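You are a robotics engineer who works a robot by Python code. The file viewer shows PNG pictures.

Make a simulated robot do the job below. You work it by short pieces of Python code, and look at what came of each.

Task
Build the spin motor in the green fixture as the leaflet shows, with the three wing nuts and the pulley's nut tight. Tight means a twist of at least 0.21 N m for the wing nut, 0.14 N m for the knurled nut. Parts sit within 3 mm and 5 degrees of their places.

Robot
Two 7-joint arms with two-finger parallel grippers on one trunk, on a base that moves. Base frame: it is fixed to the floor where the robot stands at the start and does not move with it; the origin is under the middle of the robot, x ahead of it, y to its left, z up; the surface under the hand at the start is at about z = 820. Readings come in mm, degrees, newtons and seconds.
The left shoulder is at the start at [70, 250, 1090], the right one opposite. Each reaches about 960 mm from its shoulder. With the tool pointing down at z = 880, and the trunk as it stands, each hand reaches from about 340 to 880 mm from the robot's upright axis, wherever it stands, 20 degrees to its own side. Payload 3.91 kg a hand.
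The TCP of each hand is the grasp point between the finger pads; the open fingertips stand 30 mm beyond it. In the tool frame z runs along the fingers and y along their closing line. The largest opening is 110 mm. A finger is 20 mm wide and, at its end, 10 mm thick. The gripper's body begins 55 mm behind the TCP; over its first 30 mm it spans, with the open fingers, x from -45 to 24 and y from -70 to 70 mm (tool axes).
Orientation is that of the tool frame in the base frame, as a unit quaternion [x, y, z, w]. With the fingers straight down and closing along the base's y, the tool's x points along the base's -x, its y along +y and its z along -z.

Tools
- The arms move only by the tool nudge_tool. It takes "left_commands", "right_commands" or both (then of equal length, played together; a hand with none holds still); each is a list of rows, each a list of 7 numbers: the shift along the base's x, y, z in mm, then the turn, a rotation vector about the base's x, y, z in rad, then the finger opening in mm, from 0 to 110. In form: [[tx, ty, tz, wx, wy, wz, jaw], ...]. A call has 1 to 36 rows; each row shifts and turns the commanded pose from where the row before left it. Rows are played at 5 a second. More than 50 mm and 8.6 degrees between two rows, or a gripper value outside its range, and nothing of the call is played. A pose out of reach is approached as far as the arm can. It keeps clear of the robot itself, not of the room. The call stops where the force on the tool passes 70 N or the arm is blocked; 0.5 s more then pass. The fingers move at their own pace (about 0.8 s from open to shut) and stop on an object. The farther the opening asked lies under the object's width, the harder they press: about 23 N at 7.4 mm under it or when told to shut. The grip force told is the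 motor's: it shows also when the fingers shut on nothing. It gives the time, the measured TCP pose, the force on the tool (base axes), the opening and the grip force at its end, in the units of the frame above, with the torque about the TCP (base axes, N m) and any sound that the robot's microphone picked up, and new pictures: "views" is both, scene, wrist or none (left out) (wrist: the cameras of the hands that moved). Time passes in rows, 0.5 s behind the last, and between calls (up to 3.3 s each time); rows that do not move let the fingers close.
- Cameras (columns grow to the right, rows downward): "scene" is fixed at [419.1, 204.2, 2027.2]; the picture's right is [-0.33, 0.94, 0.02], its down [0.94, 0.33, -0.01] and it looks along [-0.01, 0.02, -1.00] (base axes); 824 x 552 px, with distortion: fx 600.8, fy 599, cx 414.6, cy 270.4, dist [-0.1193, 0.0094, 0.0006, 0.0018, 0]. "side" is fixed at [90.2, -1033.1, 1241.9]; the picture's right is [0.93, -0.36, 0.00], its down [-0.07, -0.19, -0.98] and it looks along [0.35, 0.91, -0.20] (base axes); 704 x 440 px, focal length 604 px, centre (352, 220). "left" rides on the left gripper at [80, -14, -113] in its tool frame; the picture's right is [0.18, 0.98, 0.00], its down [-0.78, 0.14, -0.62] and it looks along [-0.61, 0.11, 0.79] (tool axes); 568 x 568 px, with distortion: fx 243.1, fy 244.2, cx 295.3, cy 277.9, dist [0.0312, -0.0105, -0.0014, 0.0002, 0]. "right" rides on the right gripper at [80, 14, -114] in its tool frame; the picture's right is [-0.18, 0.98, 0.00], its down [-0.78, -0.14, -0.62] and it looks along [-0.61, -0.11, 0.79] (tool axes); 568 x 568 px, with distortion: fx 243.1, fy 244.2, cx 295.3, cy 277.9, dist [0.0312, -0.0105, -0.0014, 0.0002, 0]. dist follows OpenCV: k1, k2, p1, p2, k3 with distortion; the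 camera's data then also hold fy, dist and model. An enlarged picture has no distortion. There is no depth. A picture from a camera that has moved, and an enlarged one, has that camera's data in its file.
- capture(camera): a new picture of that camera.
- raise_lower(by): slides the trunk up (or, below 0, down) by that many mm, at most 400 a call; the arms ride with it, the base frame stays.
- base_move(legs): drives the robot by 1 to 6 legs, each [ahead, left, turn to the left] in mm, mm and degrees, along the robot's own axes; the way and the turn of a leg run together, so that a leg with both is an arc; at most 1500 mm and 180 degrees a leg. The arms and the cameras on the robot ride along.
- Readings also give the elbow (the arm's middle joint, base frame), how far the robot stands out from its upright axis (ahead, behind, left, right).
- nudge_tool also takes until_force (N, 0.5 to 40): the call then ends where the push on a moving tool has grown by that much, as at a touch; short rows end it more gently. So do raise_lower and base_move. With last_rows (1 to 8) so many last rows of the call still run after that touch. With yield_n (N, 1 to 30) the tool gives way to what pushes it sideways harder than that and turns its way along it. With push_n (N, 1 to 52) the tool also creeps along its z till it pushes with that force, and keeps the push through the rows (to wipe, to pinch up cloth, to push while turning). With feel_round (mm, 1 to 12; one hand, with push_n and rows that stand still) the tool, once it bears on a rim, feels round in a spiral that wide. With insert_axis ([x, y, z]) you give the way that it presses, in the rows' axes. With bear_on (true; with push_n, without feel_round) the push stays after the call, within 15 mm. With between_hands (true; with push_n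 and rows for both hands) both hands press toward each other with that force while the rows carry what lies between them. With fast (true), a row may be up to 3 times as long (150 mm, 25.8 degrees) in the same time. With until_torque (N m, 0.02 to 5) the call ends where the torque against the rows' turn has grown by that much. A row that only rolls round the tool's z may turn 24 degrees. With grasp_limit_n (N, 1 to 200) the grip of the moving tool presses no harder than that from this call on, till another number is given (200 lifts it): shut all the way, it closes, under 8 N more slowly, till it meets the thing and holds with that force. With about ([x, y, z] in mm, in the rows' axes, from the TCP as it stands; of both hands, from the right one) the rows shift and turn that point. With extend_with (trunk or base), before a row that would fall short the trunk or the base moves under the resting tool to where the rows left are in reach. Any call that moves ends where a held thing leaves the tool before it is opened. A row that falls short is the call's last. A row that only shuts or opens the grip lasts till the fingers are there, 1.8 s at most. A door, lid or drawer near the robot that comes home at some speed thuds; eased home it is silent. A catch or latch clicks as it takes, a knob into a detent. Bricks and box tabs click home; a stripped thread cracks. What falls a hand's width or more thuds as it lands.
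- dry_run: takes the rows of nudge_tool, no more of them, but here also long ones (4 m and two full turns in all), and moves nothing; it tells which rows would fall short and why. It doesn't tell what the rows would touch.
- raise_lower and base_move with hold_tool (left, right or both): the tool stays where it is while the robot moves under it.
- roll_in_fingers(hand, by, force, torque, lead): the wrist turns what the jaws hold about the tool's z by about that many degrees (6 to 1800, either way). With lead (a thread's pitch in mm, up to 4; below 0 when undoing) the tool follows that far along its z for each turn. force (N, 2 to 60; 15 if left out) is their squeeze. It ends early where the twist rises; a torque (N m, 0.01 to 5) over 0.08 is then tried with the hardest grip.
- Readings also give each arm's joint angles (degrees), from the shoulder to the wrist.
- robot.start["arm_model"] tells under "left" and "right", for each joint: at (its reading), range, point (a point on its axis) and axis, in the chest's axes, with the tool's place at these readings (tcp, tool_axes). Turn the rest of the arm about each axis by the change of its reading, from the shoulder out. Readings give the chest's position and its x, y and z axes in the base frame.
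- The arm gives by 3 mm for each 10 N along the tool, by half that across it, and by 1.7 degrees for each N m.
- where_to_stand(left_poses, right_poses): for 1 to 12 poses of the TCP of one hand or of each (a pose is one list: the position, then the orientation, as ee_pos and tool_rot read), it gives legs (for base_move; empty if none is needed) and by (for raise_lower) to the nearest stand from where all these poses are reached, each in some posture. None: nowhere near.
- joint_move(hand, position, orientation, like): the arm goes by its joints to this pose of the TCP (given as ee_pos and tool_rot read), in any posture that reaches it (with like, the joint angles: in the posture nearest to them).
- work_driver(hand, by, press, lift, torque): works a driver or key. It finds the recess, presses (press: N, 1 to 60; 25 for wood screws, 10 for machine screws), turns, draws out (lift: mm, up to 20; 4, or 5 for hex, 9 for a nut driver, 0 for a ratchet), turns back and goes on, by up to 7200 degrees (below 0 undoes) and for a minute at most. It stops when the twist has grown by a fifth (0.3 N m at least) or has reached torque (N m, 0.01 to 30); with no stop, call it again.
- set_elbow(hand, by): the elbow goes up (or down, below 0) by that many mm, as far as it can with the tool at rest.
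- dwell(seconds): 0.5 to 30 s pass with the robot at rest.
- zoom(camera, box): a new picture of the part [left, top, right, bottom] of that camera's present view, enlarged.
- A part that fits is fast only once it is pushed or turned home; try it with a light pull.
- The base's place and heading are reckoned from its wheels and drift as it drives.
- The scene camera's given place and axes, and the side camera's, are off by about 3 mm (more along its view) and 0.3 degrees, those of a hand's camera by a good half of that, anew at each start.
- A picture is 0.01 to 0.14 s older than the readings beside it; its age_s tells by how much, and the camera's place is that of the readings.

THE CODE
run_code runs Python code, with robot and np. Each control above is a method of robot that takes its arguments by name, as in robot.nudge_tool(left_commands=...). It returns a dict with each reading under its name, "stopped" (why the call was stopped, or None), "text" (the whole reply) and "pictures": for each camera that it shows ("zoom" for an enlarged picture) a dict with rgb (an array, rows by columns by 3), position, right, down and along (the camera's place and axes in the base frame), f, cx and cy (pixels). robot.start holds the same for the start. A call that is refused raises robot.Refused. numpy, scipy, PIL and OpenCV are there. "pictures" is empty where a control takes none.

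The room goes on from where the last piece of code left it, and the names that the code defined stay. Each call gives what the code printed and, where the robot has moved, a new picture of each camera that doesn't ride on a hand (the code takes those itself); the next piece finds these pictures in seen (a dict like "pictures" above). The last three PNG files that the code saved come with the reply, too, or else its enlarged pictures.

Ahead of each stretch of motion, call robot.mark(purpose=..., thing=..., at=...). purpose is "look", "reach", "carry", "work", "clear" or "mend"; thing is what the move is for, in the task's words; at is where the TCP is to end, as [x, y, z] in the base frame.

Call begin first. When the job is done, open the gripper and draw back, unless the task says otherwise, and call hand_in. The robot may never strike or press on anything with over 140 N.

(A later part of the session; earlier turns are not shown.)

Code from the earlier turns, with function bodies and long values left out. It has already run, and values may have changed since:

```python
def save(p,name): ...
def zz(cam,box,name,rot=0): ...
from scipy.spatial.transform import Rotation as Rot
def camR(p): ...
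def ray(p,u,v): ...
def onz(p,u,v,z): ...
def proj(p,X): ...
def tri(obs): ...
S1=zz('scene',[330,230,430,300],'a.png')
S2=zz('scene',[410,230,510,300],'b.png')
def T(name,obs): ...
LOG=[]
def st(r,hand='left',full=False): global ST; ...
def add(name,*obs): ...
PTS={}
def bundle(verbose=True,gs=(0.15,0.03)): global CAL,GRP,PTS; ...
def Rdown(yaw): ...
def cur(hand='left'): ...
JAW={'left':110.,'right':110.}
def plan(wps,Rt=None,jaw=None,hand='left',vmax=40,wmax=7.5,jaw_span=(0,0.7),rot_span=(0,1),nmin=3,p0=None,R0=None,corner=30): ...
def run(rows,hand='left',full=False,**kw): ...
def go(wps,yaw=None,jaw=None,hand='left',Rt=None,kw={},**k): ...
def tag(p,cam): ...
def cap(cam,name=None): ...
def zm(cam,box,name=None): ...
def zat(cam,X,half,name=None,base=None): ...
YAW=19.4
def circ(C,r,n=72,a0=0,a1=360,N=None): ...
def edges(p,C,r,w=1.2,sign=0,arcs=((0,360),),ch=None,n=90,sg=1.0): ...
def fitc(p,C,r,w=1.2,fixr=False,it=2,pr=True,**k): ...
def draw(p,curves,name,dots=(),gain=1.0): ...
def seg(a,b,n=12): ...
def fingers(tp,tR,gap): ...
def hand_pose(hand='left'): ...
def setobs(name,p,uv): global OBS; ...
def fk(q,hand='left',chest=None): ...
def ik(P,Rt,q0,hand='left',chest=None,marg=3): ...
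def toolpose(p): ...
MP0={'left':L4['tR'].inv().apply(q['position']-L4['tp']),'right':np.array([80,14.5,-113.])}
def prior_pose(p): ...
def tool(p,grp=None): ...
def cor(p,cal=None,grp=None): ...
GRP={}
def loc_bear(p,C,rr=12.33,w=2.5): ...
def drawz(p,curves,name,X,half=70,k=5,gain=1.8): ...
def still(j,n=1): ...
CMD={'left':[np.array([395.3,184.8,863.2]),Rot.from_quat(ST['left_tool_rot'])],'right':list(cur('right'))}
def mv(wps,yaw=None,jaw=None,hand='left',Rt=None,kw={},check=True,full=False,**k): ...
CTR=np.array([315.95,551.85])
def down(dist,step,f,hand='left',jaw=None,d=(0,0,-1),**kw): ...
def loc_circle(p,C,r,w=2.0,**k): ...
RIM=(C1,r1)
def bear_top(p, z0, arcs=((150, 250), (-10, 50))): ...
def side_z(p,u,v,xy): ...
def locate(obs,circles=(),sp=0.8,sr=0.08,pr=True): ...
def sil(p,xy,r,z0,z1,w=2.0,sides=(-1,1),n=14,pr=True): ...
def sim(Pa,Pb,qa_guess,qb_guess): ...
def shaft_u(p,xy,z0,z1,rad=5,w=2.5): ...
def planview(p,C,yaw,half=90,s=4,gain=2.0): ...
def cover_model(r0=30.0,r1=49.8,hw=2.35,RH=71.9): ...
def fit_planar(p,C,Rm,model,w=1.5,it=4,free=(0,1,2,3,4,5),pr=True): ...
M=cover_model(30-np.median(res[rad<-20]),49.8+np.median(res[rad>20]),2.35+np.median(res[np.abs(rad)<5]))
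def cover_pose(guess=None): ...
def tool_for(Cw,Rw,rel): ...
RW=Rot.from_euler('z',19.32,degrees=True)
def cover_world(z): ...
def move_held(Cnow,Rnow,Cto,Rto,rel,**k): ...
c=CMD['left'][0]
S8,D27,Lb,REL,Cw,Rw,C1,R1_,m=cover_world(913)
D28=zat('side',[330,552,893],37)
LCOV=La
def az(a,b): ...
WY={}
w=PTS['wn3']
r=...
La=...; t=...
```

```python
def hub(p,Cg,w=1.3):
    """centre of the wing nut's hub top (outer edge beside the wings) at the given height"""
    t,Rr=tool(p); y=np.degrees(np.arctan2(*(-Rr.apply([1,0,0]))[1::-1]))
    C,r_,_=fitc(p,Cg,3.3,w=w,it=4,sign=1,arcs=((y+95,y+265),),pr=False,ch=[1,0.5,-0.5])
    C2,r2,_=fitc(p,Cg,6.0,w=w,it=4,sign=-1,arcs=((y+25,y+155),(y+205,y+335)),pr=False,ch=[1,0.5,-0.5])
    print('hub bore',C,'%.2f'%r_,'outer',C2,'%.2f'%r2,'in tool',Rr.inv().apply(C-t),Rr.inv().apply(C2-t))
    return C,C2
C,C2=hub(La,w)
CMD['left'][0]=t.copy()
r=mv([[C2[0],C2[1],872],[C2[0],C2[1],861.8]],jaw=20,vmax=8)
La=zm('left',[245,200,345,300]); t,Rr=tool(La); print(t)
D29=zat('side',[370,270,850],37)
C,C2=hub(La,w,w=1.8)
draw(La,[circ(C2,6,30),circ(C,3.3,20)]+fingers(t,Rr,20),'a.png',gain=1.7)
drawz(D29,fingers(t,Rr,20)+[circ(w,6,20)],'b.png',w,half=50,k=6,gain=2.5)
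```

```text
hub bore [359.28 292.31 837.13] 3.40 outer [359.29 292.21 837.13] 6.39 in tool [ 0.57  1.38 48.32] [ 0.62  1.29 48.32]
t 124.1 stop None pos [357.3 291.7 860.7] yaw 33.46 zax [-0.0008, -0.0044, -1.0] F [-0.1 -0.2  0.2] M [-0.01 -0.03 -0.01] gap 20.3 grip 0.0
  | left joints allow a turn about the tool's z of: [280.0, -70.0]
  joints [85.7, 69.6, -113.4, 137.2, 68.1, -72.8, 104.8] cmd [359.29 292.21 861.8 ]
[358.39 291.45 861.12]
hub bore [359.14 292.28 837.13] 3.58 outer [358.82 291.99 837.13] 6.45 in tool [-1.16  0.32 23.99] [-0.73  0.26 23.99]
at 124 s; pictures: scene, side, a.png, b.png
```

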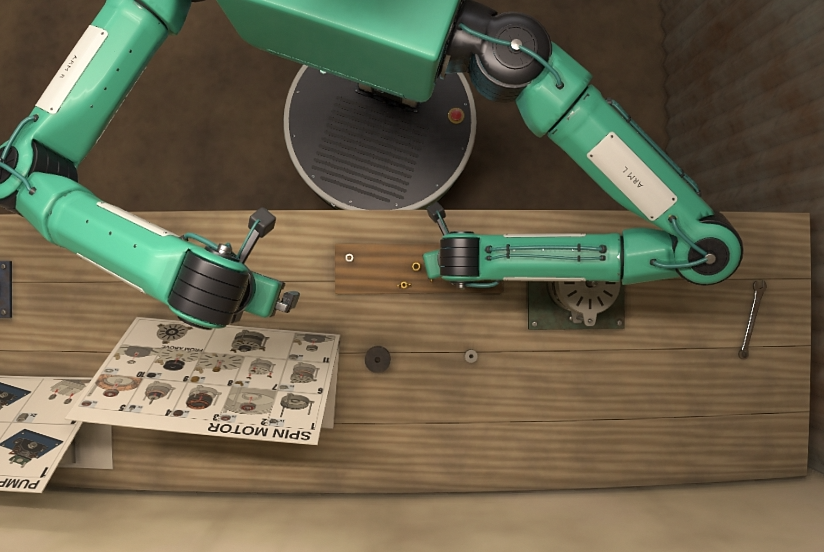

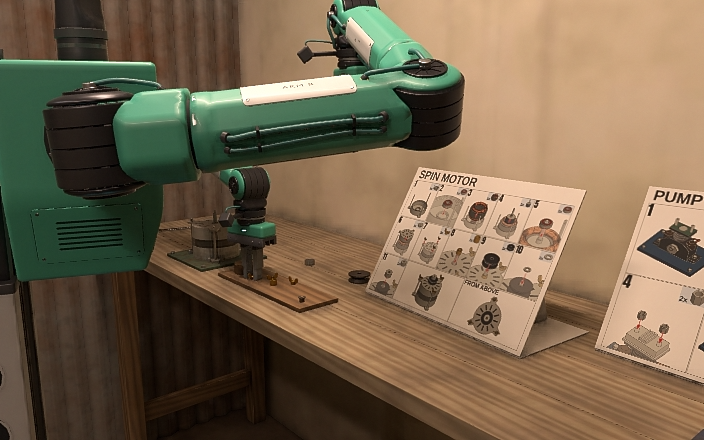

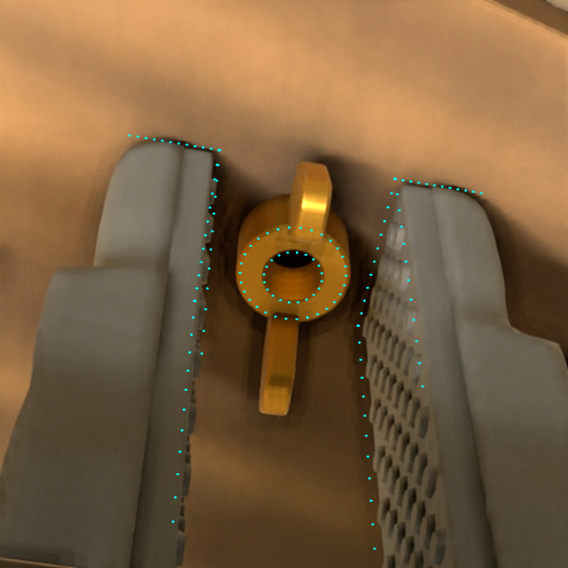

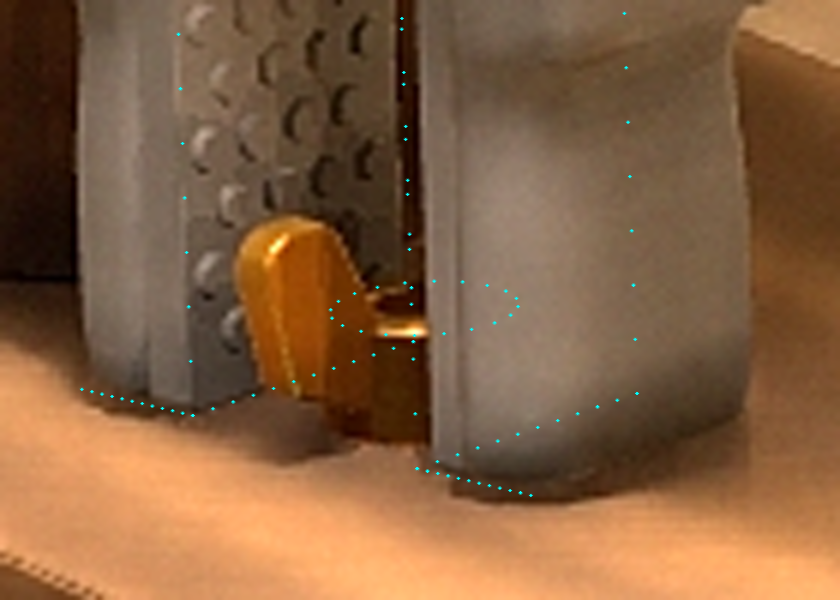

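```python
fw=np.array([np.cos(np.radians(WY['wn3'])),np.sin(np.radians(WY['wn3'])),0])*0.85
r=run([[*fw,0,0,0,18.],[0,0,0,0,0,0,17.],[0,0,0,0,0,0,0.]]); CMD['left'][0]=CMD['left'][0]+fw
La=zm('left',[245,200,345,300]); t,Rr=tool(La)
C,C2=hub(La,t+Rr.apply([0,0,24.5]),w=1.5); NT=Rr.inv().apply(C2-t)
draw(La,[circ(C2,6.4,30),circ(C,3.4,20)]+fingers(t,Rr,12.6),'a.png',gain=1.7)
# cover as a landmark
COV,RCOV,_,_=fit_planar(LCOV,[*CTR,913],RW,M,w=2.5,it=5,free=(0,1,2,5))
for k,(u,v) in dict(s1=(78,145.5),s2=(502,218)).items():
    print(k,fitc(LCOV,onz(cor(LCOV),u,v,COV[2]+7.8),2.2,w=0.8,it=3,sign=-1,pr=False)[0]-COV,PTS[k]-np.array([*CTR,913]))
Dq=zat('side',[330,552,893],37); print(fit_planar(Dq,[*CTR,913],RW,M,w=1.5,it=4,free=(0,2))[0])
```

```text
t 125.3 stop None pos [358.9 292.2 862. ] yaw 33.46 zax [-0.0046, -0.0056, -1.0] F [ 0.6 -0.5  2.2] M [0.   0.   0.02] gap 12.2 grip 23.5
  | left joints allow a turn about the tool's z of: [280.0, -70.0]
hub bore [359.6  292.44 838.28] 3.50 outer [359.6  292.48 838.28] 6.20 in tool [-0.08  0.16 24.5 ] [-0.09  0.19 24.5 ]
planar [315.42 552.35 912.33] ypr [19.11  0.    0.  ] mad 0.063 154
s1 [-12.95 -70.7    7.8 ] [-13.22 -70.45   7.73]
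s2 [-51.31  45.56   7.8 ] [-54.32  46.43   7.73]
planar [315.56 551.85 913.29] ypr [19.32  0.    0.  ] mad 0.171 44
[315.56 551.85 913.29]
at 125 s; pictures: scene, side, a.png
```

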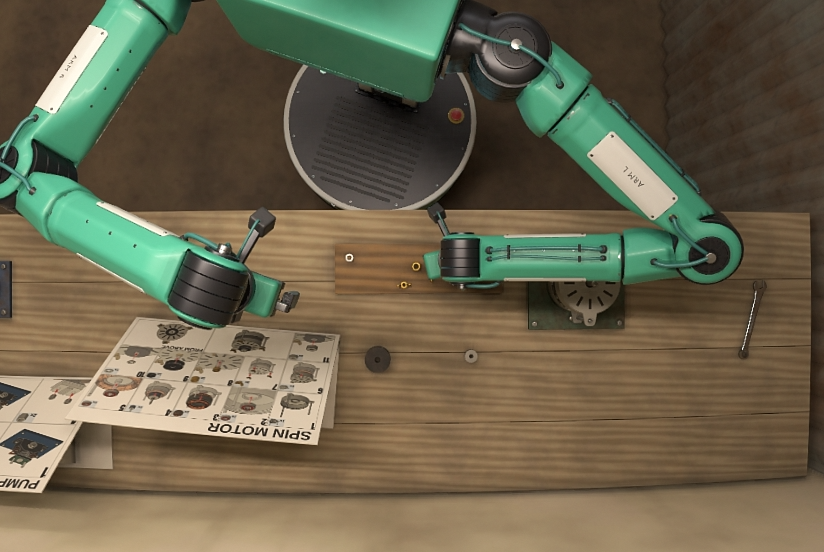

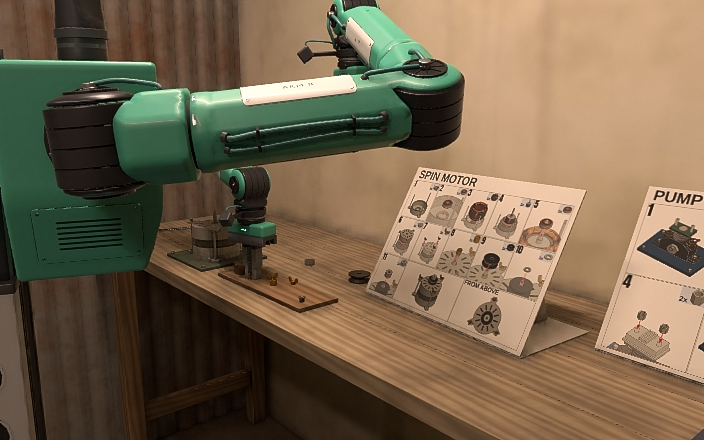

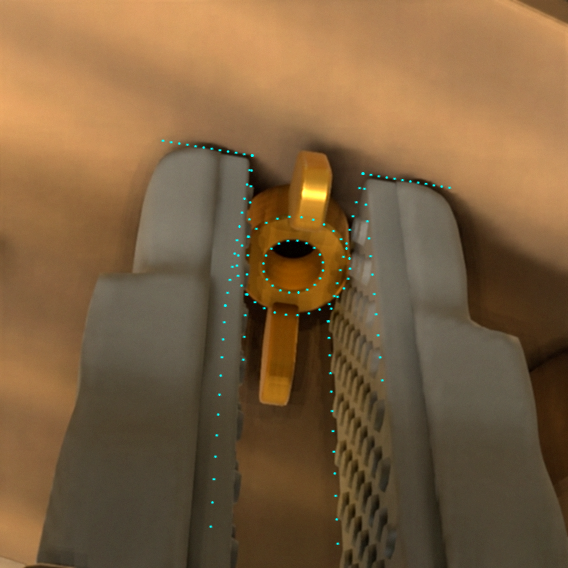

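```python
COV=np.array([315.75,551.75,913.2]); RCOV=Rot.from_euler('z',19.2,degrees=True)
def loc_cover(p,w=3.0,pr=True):
    for _ in range(2):
        C,Rm,res,keep=fit_planar(p,COV,RCOV,M,w=w,it=5,free=(0,1,2,5),pr=False)
        g=GRP.get(p['grp'],np.zeros(6)).copy(); t0=tool(p)[0]; dR=RCOV*Rm.inv()
        t1=COV+dR.apply(t0-C); g[:3]+=t1-t0; g[3:]=np.degrees((dR*Rot.from_rotvec(np.radians(g[3:]))).as_rotvec()); GRP[p['grp']]=g; w=1.0
    if pr: print('by cover: shift',g,'mad %.3f'%np.median(np.abs(res)),len(keep),'tool',tool(p)[0])
    return tool(p)
s=PTS['s2']
robot.mark(purpose='carry',thing='first wing nut onto its stud',at=[float(s[0]),float(s[1]),952])
c=CMD['left'][0]
r=mv([[c[0],c[1],900],[335,400,1000],[s[0],s[1],1000],[s[0],s[1],958.5]],139.4,corner=25,vmax=36,wmax=8,rot_span=(0.08,0.9))
if r:
    La=zm('left',[150,20,450,320]); t,Rr=loc_cover(La)
    Lz=zm('left',[245,200,345,300]); C,C2=hub(Lz,t+Rr.apply(NT),w=1.0)
    print('nut bottom',t+Rr.apply(NT+[0,0,8.2]),'stud',s)
    draw(La,[circ(s,2.2,12),circ([s[0],s[1],913.2],4.1,16),circ(COV,58.6,100)],'a.png',gain=1.5)
    D30=zat('side',[s[0],s[1],930],37); drawz(D30,fingers(t,Rr,12.4)+[circ(s,2.2,12),circ(t+Rr.apply(NT+[0,0,8.2]),6.3,20)],'b.png',s+[0,0,8],half=50,k=6,gain=2.2)
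```

```text
t 129.6 stop None pos [260.1 596.2 956.8] yaw 139.14 zax [-0.0031, 0.0033, -1.0] F [ 0.2 -0.2  0.4] M [ 0.03 -0.03 -0.02] gap 12.2 grip 23.3
  | left joints allow a turn about the tool's z of: [310.0, -30.0]
  joints [102.4, 120.5, -102.7, 124.3, 83.6, -92.0, 143.6] cmd [261.63 598.28 958.5 ]
by cover: shift [1.5  0.61 0.87 0.   0.   0.11] mad 0.039 162 tool [262.4  597.48 958.35]
hub bore [262.46 597.37 933.85] 3.25 outer [263.09 597.01 933.85] 5.81 in tool [ 0.2   0.06 24.5 ] [ 0.91 -0.09 24.5 ]
nut bottom [262.12 597.47 925.65] stud [261.63 598.28 920.73]
at 130 s; pictures: scene, side, a.png, b.png
```

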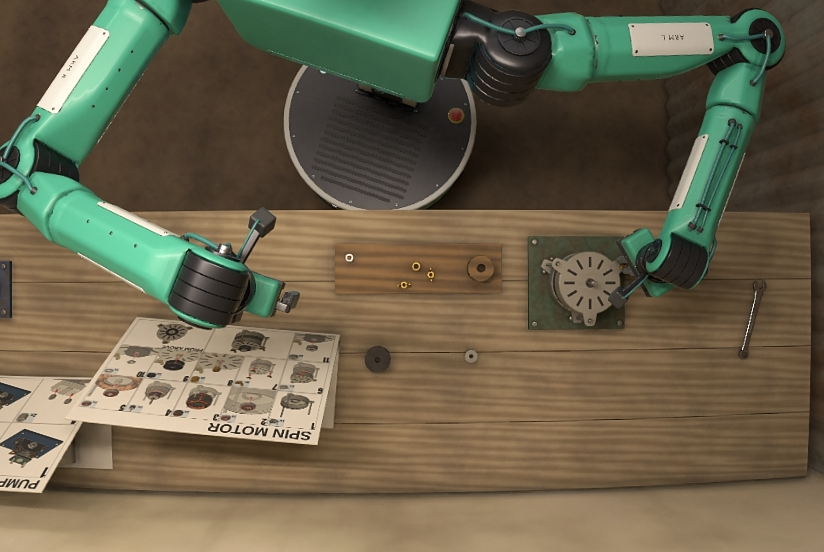

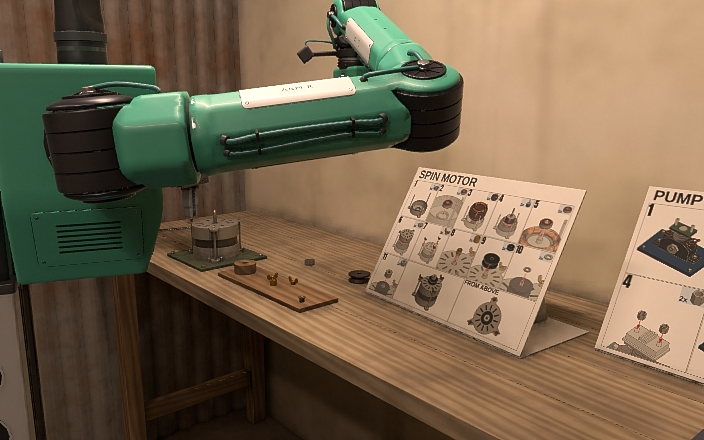

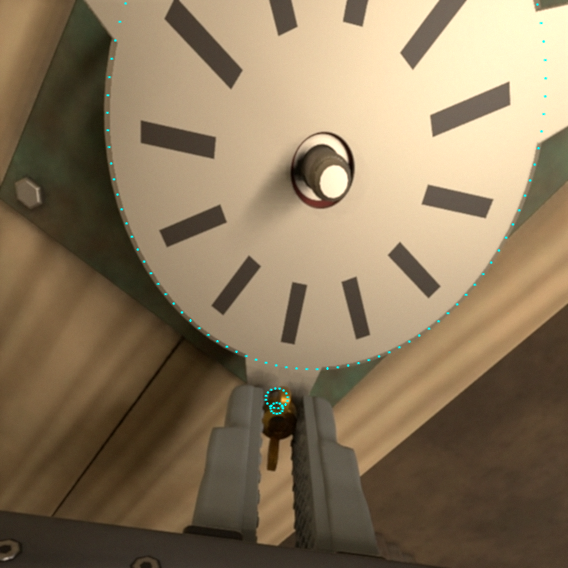

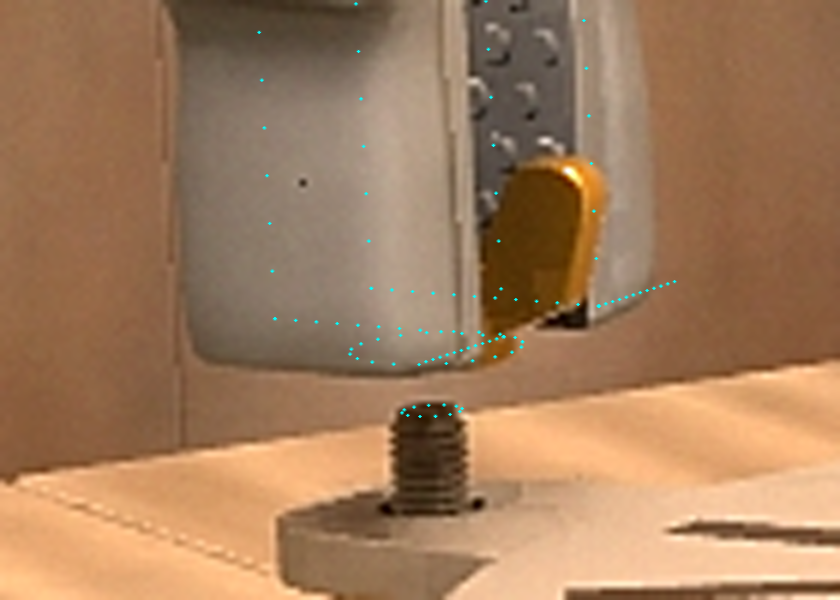

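```python
MP0['left']=MP0['left']+np.array([0.49,-0.09,-0.87]); NT=np.array([-0.09,0.1,24.3])
t,Rr=loc_cover(La,w=1.5); nb=t+Rr.apply(NT+[0,0,8.2]); print(nb)
CMD['left'][0]=t.copy()
r=mv([t+[-0.3,0.5,-1.5]],vmax=2,nmin=2)
r=down(8,0.7,4)
def look_stud(s,name='b.png',gap=None):
    La=zm('left',[150,20,450,320]); t,Rr=tool(La)
    D=zat('side',[s[0],s[1],925],37); drawz(D,[circ(s,2.2,12),circ([s[0],s[1],913.2],6.3,20)],name,s+[0,0,3],half=45,k=7,gain=2.2)
    return La,D
La,D31=look_stud(s); t,Rr=loc_cover(La); print('nut bottom',t+Rr.apply(NT+[0,0,8.2]))
```

```text
by cover: shift [1.07 0.86 0.01 0.   0.   0.11] mad 0.038 162 tool [261.96 597.74 957.49]
[261.76 597.79 924.99]
t 130.3 stop None pos [260.6 598.5 956.1] yaw 139.14 zax [-0.0031, 0.0033, -1.0] F [-0.3 -0.4 -0.7] M [-0.01  0.02 -0.04] gap 12.2 grip 22.7
  | left joints allow a turn about the tool's z of: [310.0, -30.0]
  joints [102.4, 120.5, -103.0, 124.1, 83.5, -91.6, 143.4] cmd [261.66 598.24 955.99]
t 132.8 stop stopped in row 10 (left hand): the force on the tool changed by as much as was asked; the commanded pose now lies on the row's line, as far along as the tool got pos [260.9 597.9 949.7] yaw 139.14 zax [-0.0019, 0.0007, -1.0] F [-0.2 -1.9 -0.2] M [-0.03  0.01  0.01] gap 12.2 grip 23.0
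  | left joints allow a turn about the tool's z of: [310.0, -30.0]
  | stopped in row 10 (left hand): the force on the tool changed by as much as was asked; the commanded pose now lies on the row's line, as far along as the tool got
by cover: shift [0.98 0.59 0.25 0.   0.   0.18] mad 0.032 157 tool [261.41 598.71 950.14]
nut bottom [261.24 598.68 917.64]
at 133 s; pictures: scene, side, b.png
```

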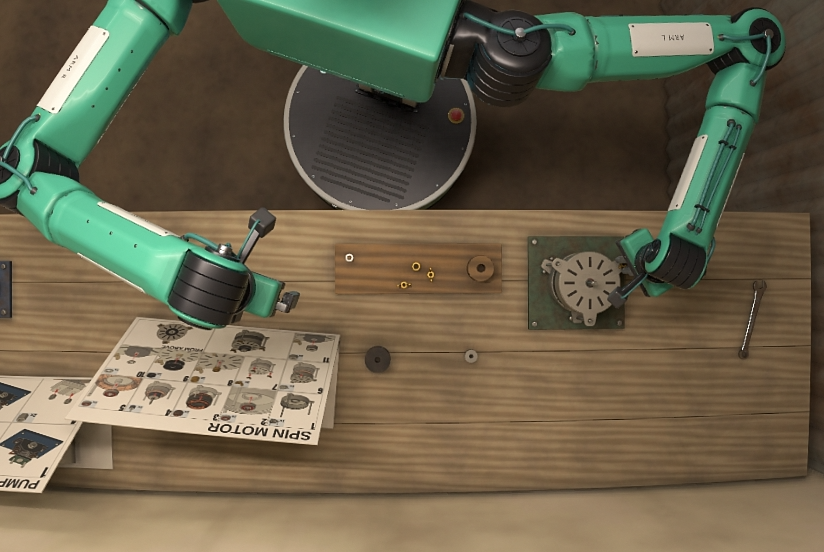

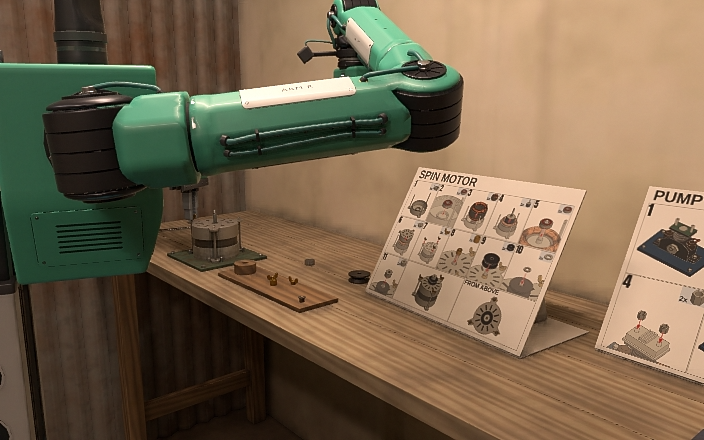

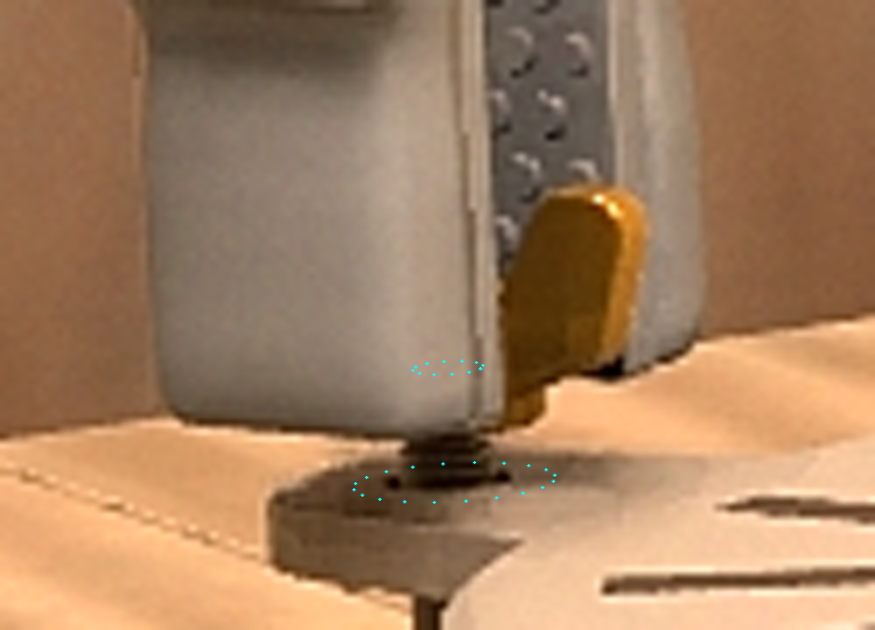

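```python
CMD['left'][0]=t.copy()
def roll_rows(deg,jaw,vmax=23.5):
    """deg>0: clockwise seen from above (tightening)"""
    for n in range(2,37):
        k=np.arange(n)+.5; w=np.minimum(1,np.minimum(k+.5,n-k+.5)/2.0); a=w/w.sum()*deg
        if np.abs(a).max()<=vmax: break
    return [[0,0,0,0,0,float(-np.radians(x)),float(jaw)] for x in a]
def yaw_of(R): return np.degrees(np.arctan2(*(-R.apply([1,0,0]))[1::-1]))
robot.mark(purpose='work',thing='screw on the first wing nut',at=[float(s[0]),float(s[1]),946])
rows=still(0,1)+roll_rows(296,0)
print(robot.dry_run(left_commands=rows)['text'])
r=run(rows,push_n=4,until_torque=0.2,full=True)
La,D31=look_stud(s); save(np.clip(La['rgb']*1.5,0,255),'a.png')
```

```text
every row is in reach
t 136.5 stop None pos [260.2 598.2 949.2] yaw -156.35 zax [-0.0043, 0.0011, -1.0] F [-0.4 -0.2  4.8] M [-0.02 -0.02  0.06] gap 12.2 grip 22.8
time_s: 136.5
left_ee_pos: [260.2, 598.2, 949.2]
left_tool_rot: [0.979, 0.205, -0.002, -0.001]
left_ft_force: [-0.4, -0.2, 4.8]
left_moment: [-0.02, -0.02, 0.06]
left_finger_gap: 12.2
left_grip_force: 22.8
left_joint angles: [75.2, 119.0, -88.8, 123.9, 89.5, -76.4, -151.3]
left_elbow: [-103.6, 610.2, 1225.5]
right_ee_pos: [501.1, 12.2, 1189.3]
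right_tool_rot: [0.001, 1.0, 0.0, 0.0]
right_ft_force: [0.0, 0.3, 0.1]
right_moment: [0.0, 0.01, -0.02]
right_finger_gap: 110.0
right_grip_force: 0.0
right_joint angles: [95.6, 13.4, -66.7, 97.1, -80.8, 113.6, -93.2]
right_elbow: [462.1, -323.3, 1226.7]
left joints allow a turn about the tool's z of: [20.0, -320.0]
trunk travel left (down, up): [-616.0, 324.0]
robot x, y, heading: [-0.7, 2.5, 0.0]
stands out: [546.0, 290.0, 675.0, 396.0]
chest position: [0.7, -0.6, 1182.4]
chest axes: [[1.0, 0.0002, -0.001], [-0.0002, 1.0, -0.0005], [0.001, 0.0005, 1.0]]
at 137 s; pictures: scene, side, b.png, a.png
```

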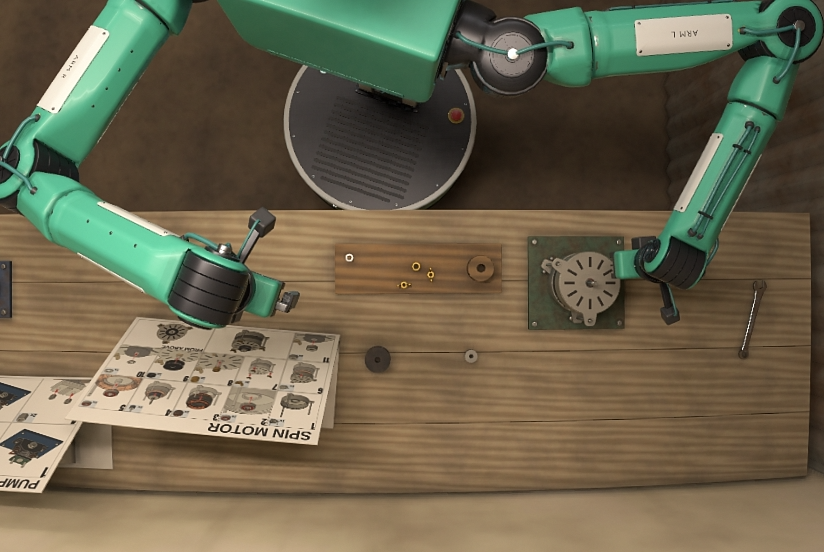

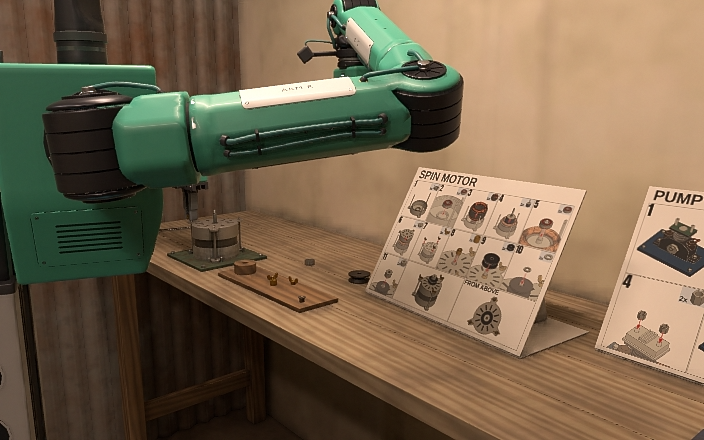

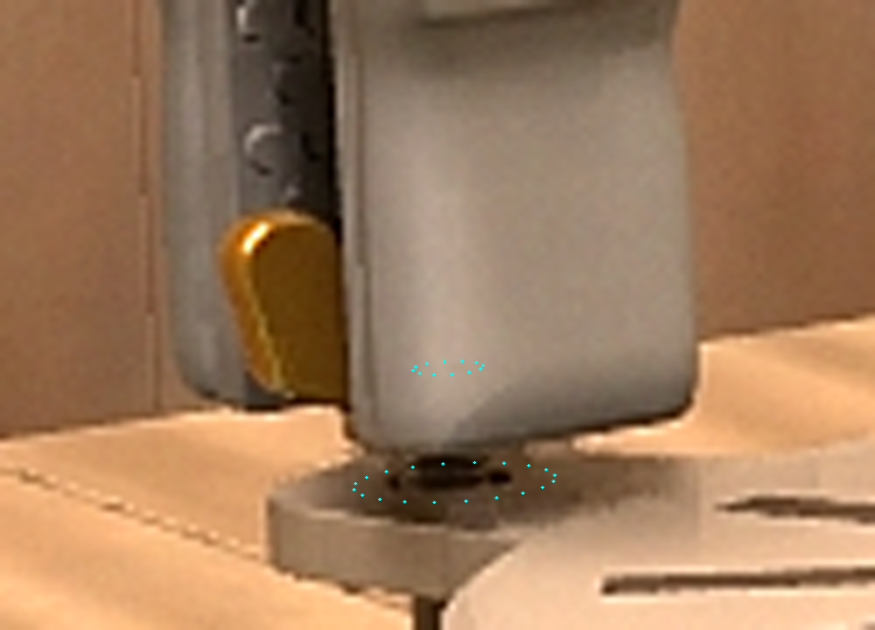

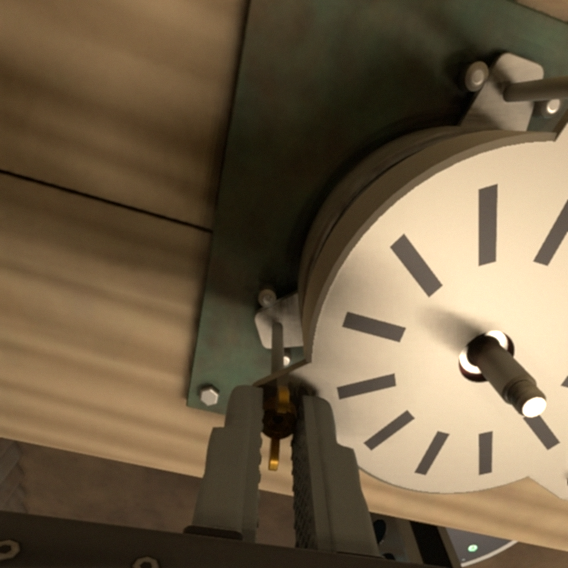

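```python
t,Rr=loc_cover(La); print('nut bottom',t+Rr.apply(NT+[0,0,8.2]),yaw_of(Rr))
Lz=zm('left',[245,200,345,300]); C,C2=hub(Lz,t+Rr.apply(NT),w=1.0); save(np.clip(Lz['rgb']*2.5,0,255),'a.png')
```

```text
by cover: shift [1.01 0.39 0.21 0.   0.   0.16] mad 0.063 134 tool [261.35 598.71 949.32]
nut bottom [261.22 598.56 916.82] -156.1245537019122
hub bore [261.73 598.8  925.02] 3.13 outer [259.55 597.7  925.02] 5.87 in tool [ 0.45  0.08 24.3 ] [-1.99  0.2  24.31]
at 137 s; pictures: a.png
```

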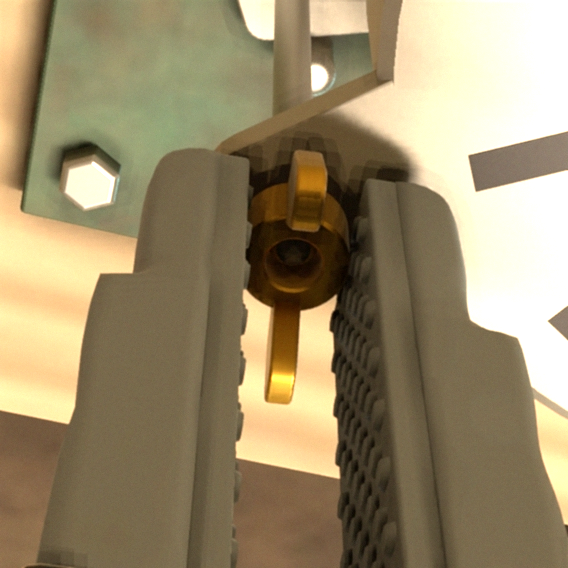

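```python
CMD['left']=[t-[0,0,2.0],Rdown(139.4-296)]
def quiet(rows,**kw):
    global ST
    r=robot.nudge_tool(left_commands=rows,**kw); JAW['left']=rows[-1][6]; ST=r; LOG.append({k:v for k,v in r.items() if k!='pictures'})
    for line in r['text'].split('\n'):
        if not line.startswith(('time_s','left_','right_','trunk','robot x','stands','chest','left joints allow')): print('  |',line)
    return r
def regrip(back=180,dz0=0.0,dz=-0.5,dxy=(0,0)):
    rows=[]
    if dz0: rows.append([0,0,float(dz0),0,0,0,0.])
    rows+=still(37,1)+roll_rows(-back,37); rows[-1][6]=30.
    rows+=[[float(dxy[0]),float(dxy[1]),float(dz),0,0,0,20.],[0,0,0,0,0,0,0.]]
    r=quiet(rows); CMD['left']=[CMD['left'][0]+[dxy[0],dxy[1],dz0+dz],Rot.from_euler('z',back,degrees=True)*CMD['left'][1]]
    return r
def stroke(deg=180,vmax=23.5,tq=0.12):
    y0=yaw_of(cur()[1]); r=quiet(roll_rows(deg,0,vmax),until_torque=tq); y1=yaw_of(cur()[1])
    turned=(y0-y1+20)%360-20
    if r['stopped'] is None: CMD['left'][1]=Rot.from_euler('z',-deg,degrees=True)*CMD['left'][1]
    else: CMD['left'][1]=Rdown(y1)
    print('t',r['time_s'],'turned %.0f'%turned,'z',r['left_ee_pos'],'F',r['left_ft_force'],'M',r['left_moment'],'gap',r['left_finger_gap'],'j7',r['left_joint angles'][6],r['stopped'])
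    return r,turned
for i in range(5):
    r=regrip(dz0=2.0 if i==0 else 0,dz=0.4 if i==0 else -0.5)
    print('   regrip gap',r['left_finger_gap'],'F',r['left_ft_force'])
    r,a=stroke()
    if r['stopped']: break
La,D31=look_stud(s); t,Rr=loc_cover(La)
Lz=zm('left',[245,200,345,300]); save(np.clip(Lz['rgb']*2.5,0,255),'a.png')
```

```text
regrip gap 12.2 F [1.3, -2.1, 1.1]
t 142.4 turned 180 z [260.2, 598.4, 949.3] F [1.6, -2.3, 0.1] M [-0.01, 0.04, 0.03] gap 12.1 j7 -152.0 None
   regrip gap 12.1 F [2.3, -2.0, -0.3]
t 148.2 turned 180 z [259.5, 597.8, 947.5] F [3.8, -0.8, 0.3] M [-0.01, -0.07, 0.03] gap 12.1 j7 -152.0 None
   regrip gap 12.1 F [-0.3, 0.2, 0.3]
t 154.8 turned 180 z [259.9, 597.9, 947.2] F [1.1, 2.1, 0.2] M [0.03, -0.06, 0.0] gap 11.4 j7 -151.6 None
   regrip gap 11.4 F [2.7, -1.5, 0.2]
t 160.6 turned 180 z [259.4, 597.9, 947.0] F [-0.3, -2.1, -0.3] M [-0.08, -0.03, 0.03] gap 11.3 j7 -151.8 None
   regrip gap 11.3 F [0.0, -0.6, 2.0]
t 166.3 turned 181 z [260.8, 598.5, 947.7] F [3.0, 2.9, -0.4] M [0.03, -0.03, 0.03] gap 11.3 j7 -151.7 None
by cover: shift [0.63 0.14 0.27 0.   0.   0.48] mad 0.059 133 tool [261.84 598.91 948.07]
at 166 s; pictures: scene, side, b.png, a.png
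```

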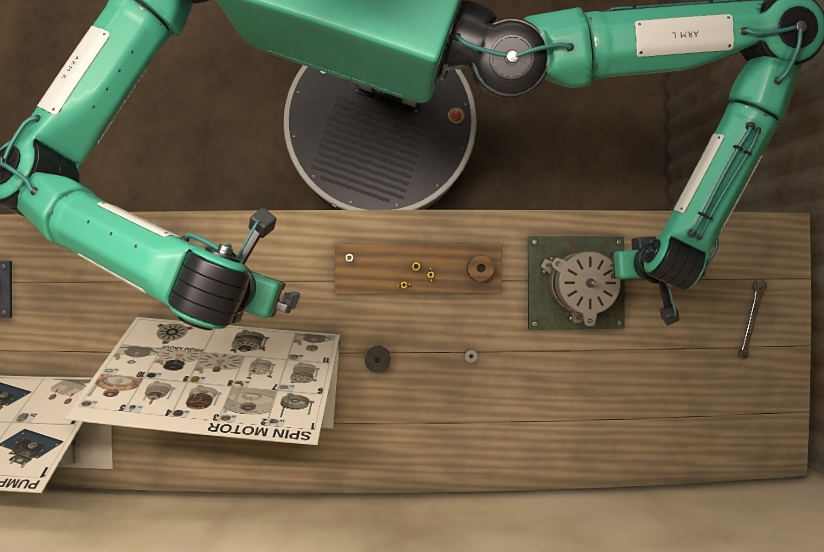

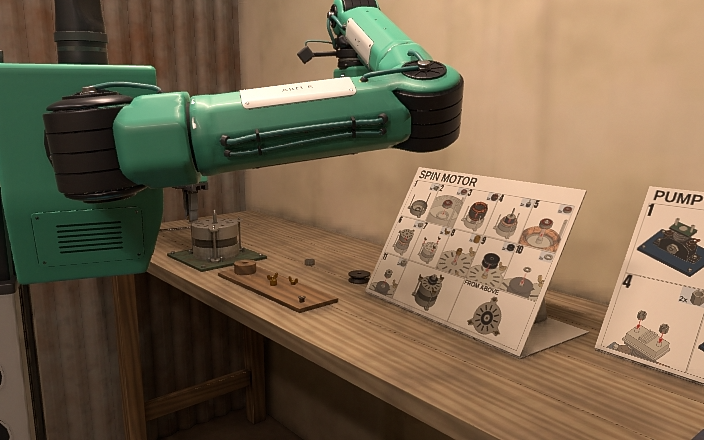

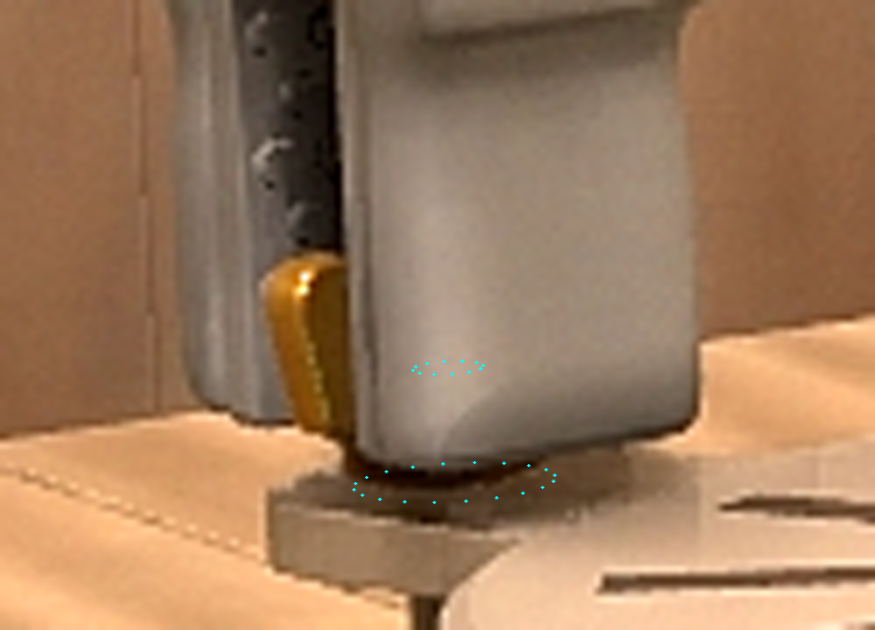

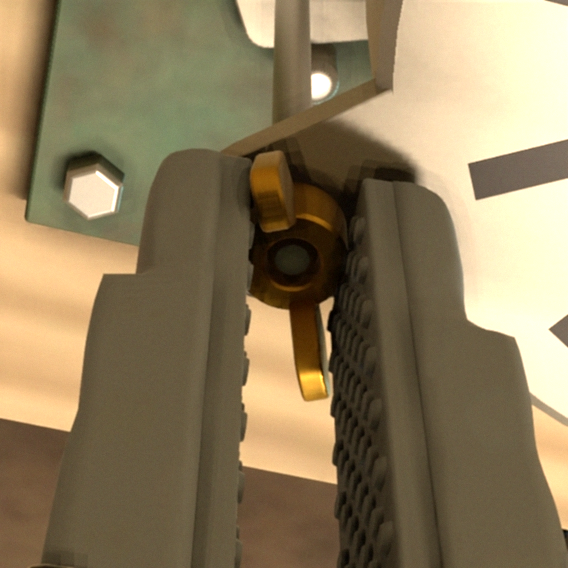

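```python
for i in range(4):
    r=regrip(dz=-0.3)
    r,a=stroke(vmax=20 if i==0 else 12)
    if r['stopped']: break
La,D31=look_stud(s); t,Rr=loc_cover(La)
Lz=zm('left',[245,200,345,300]); save(np.clip(Lz['rgb']*2.5,0,255),'a.png')
```

```text
t 172.1 turned 180 z [260.2, 596.9, 947.0] F [2.0, -0.7, 0.9] M [0.04, -0.01, 0.01] gap 11.3 j7 -151.8 None
t 179.3 turned 180 z [260.1, 596.9, 947.0] F [1.2, 2.4, -0.2] M [0.03, -0.01, 0.05] gap 11.3 j7 -151.8 None
  | stopped in row 14 (left hand): the torque grew by the amount asked; the commanded pose is now the measured one
t 186.2 turned 151 z [260.1, 596.9, 947.5] F [-1.9, 1.4, 0.6] M [0.01, 0.06, -0.05] gap 11.3 j7 -122.8 stopped in row 14 (left hand): the torque grew by the amount asked; the commanded pose is now the measured one
by cover: shift [ 2.22 -0.22 -3.85  0.    0.   -0.04] mad 0.120 92 tool [262.7  597.43 943.71]
at 186 s; pictures: scene, side, b.png, a.png
```

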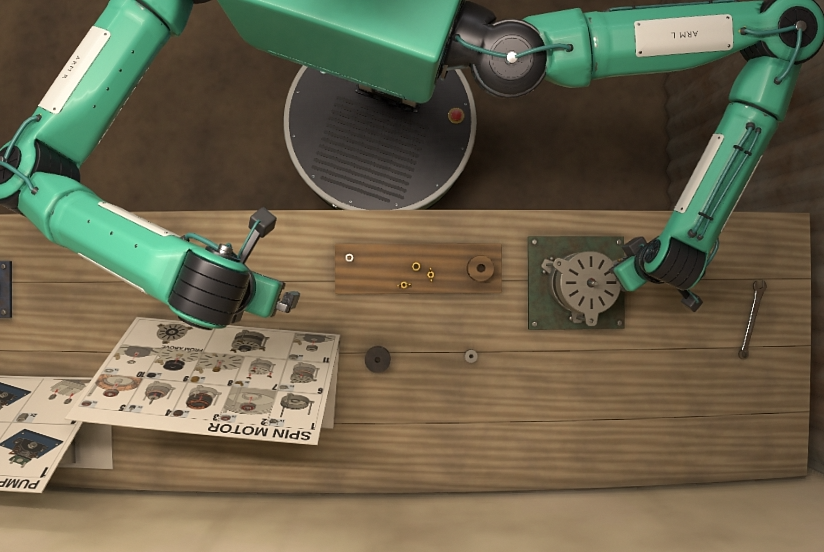

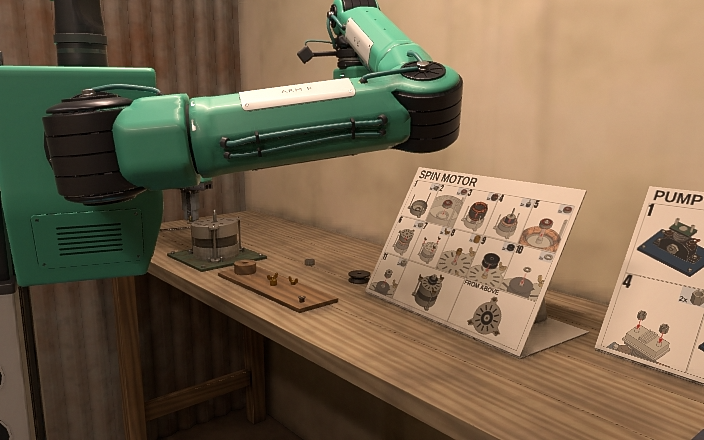

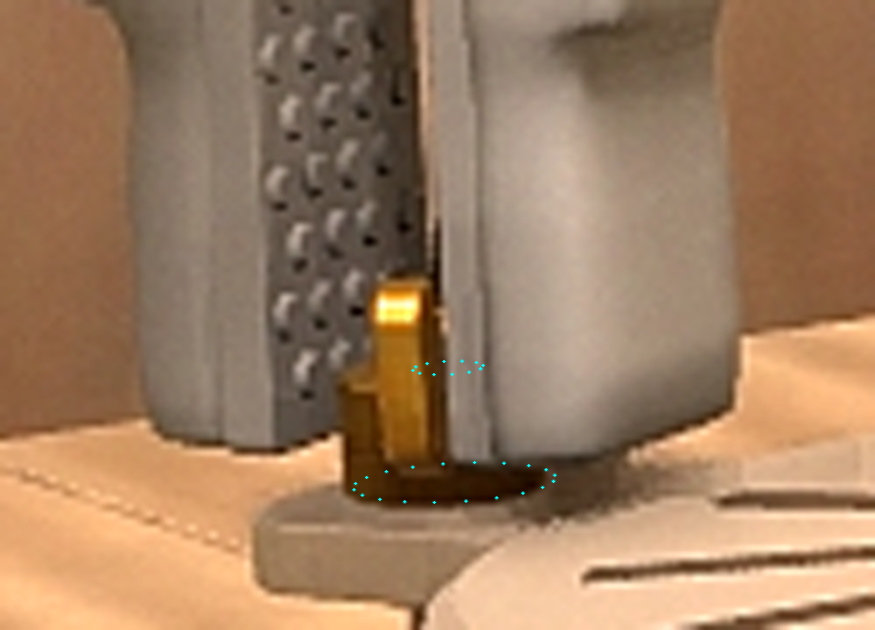

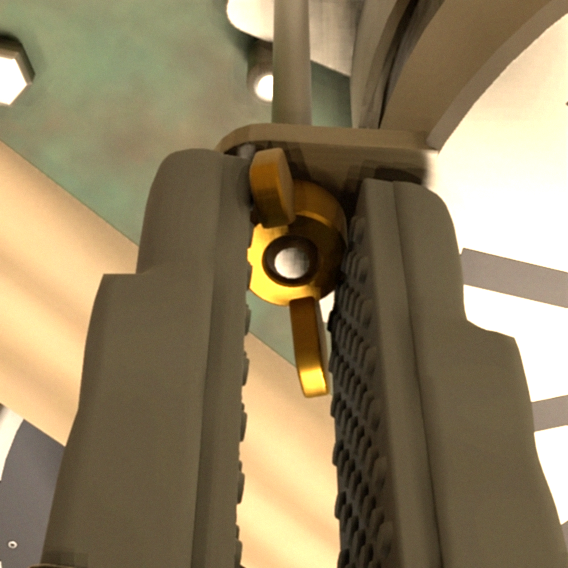

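```python
S9=zat('scene',[*CTR,880],50); draw(S9,[circ(COV,58.6,100)]+[circ(PTS[k],2.5,10) for k in('s1','s2','s3')]+[circ(*RIM,100)],'a.png',gain=1.4)
D32=zat('side',[316,552,885],37); drawz(D32,[circ(COV,58.6,100),circ(COV-[0,0,32],59.4,100),circ(*RIM,100)]+[circ(PTS[k],2.5,10) for k in('s1','s2','s3')],'b.png',[*CTR,885],half=170,k=2,gain=2)
print(fit_planar(S9,COV,RCOV,M,w=3.5,it=6,free=(0,1,5))[0])
```

```text
planar [314.14 553.57 913.2 ] ypr [19.23  0.    0.  ] mad 0.186 169
[314.14 553.57 913.2 ]
at 186 s; pictures: a.png, b.png
```

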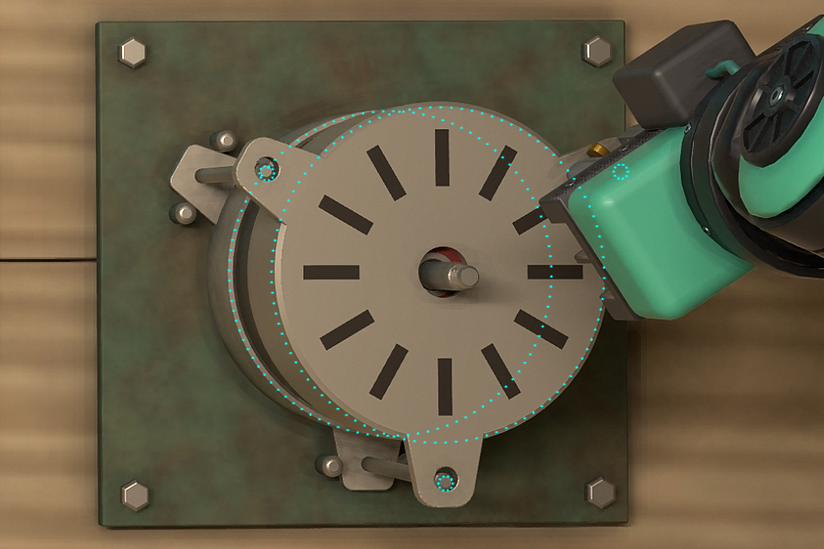

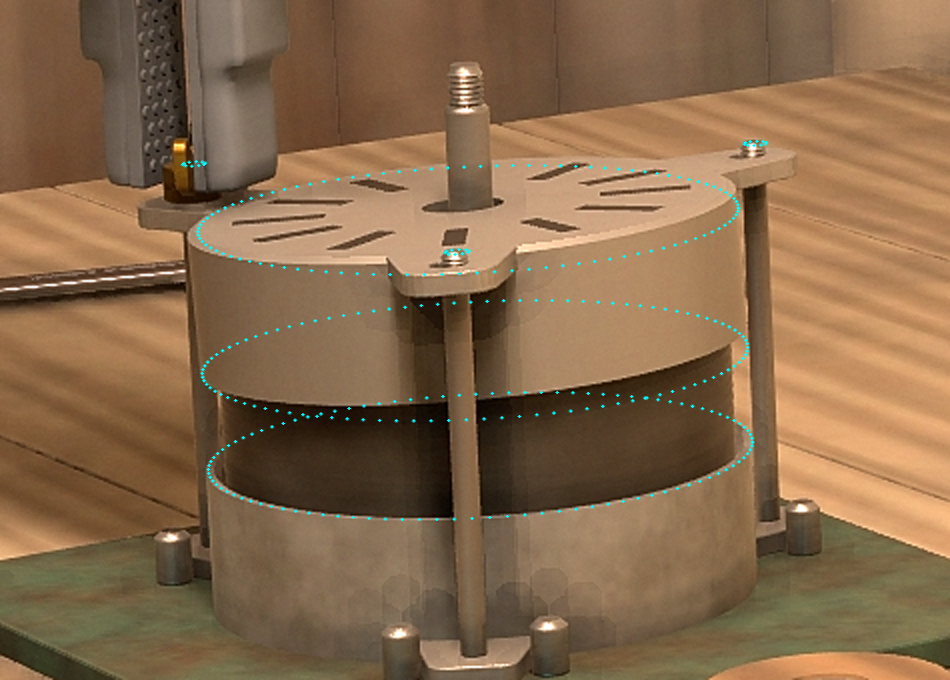

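```python
robot.mark(purpose='mend',thing='back off the first wing nut so the cover lies flat',at=[float(s[0]),float(s[1]),948])
r=quiet(roll_rows(-250,0)); st(r); CMD['left'][1]=Rot.from_euler('z',250,degrees=True)*CMD['left'][1]
def cover_state(name='b.png'):
    D=zat('side',[316,552,885],37)
    drawz(D,[circ(COV,58.6,100),circ(COV-[0,0,32],59.4,100)]+[circ(PTS[k],2.5,10) for k in('s1','s2','s3')],name,[*CTR,905],half=125,k=3,gain=2)
    return D
D33=cover_state()
La=zm('left',[150,20,450,320]); t,Rr=tool(La); C,Rm,_,_=fit_planar(La,COV,RCOV,M,w=3,it=6)
Lz=zm('left',[245,200,345,300]); save(np.clip(Lz['rgb']*2.0,0,255),'a.png')
```

```text
t 189.0 stop None pos [259.6 598.7 947.4] yaw 122.36 zax [-0.0018, 0.001, -1.0] F [-1.7  1.1  1.8] M [ 0.03  0.07 -0.08] gap 11.3 grip 22.7
planar [314.63 551.92 913.25] ypr [19.21 -0.22 -0.3 ] mad 0.034 153
at 189 s; pictures: scene, side, b.png, a.png
```

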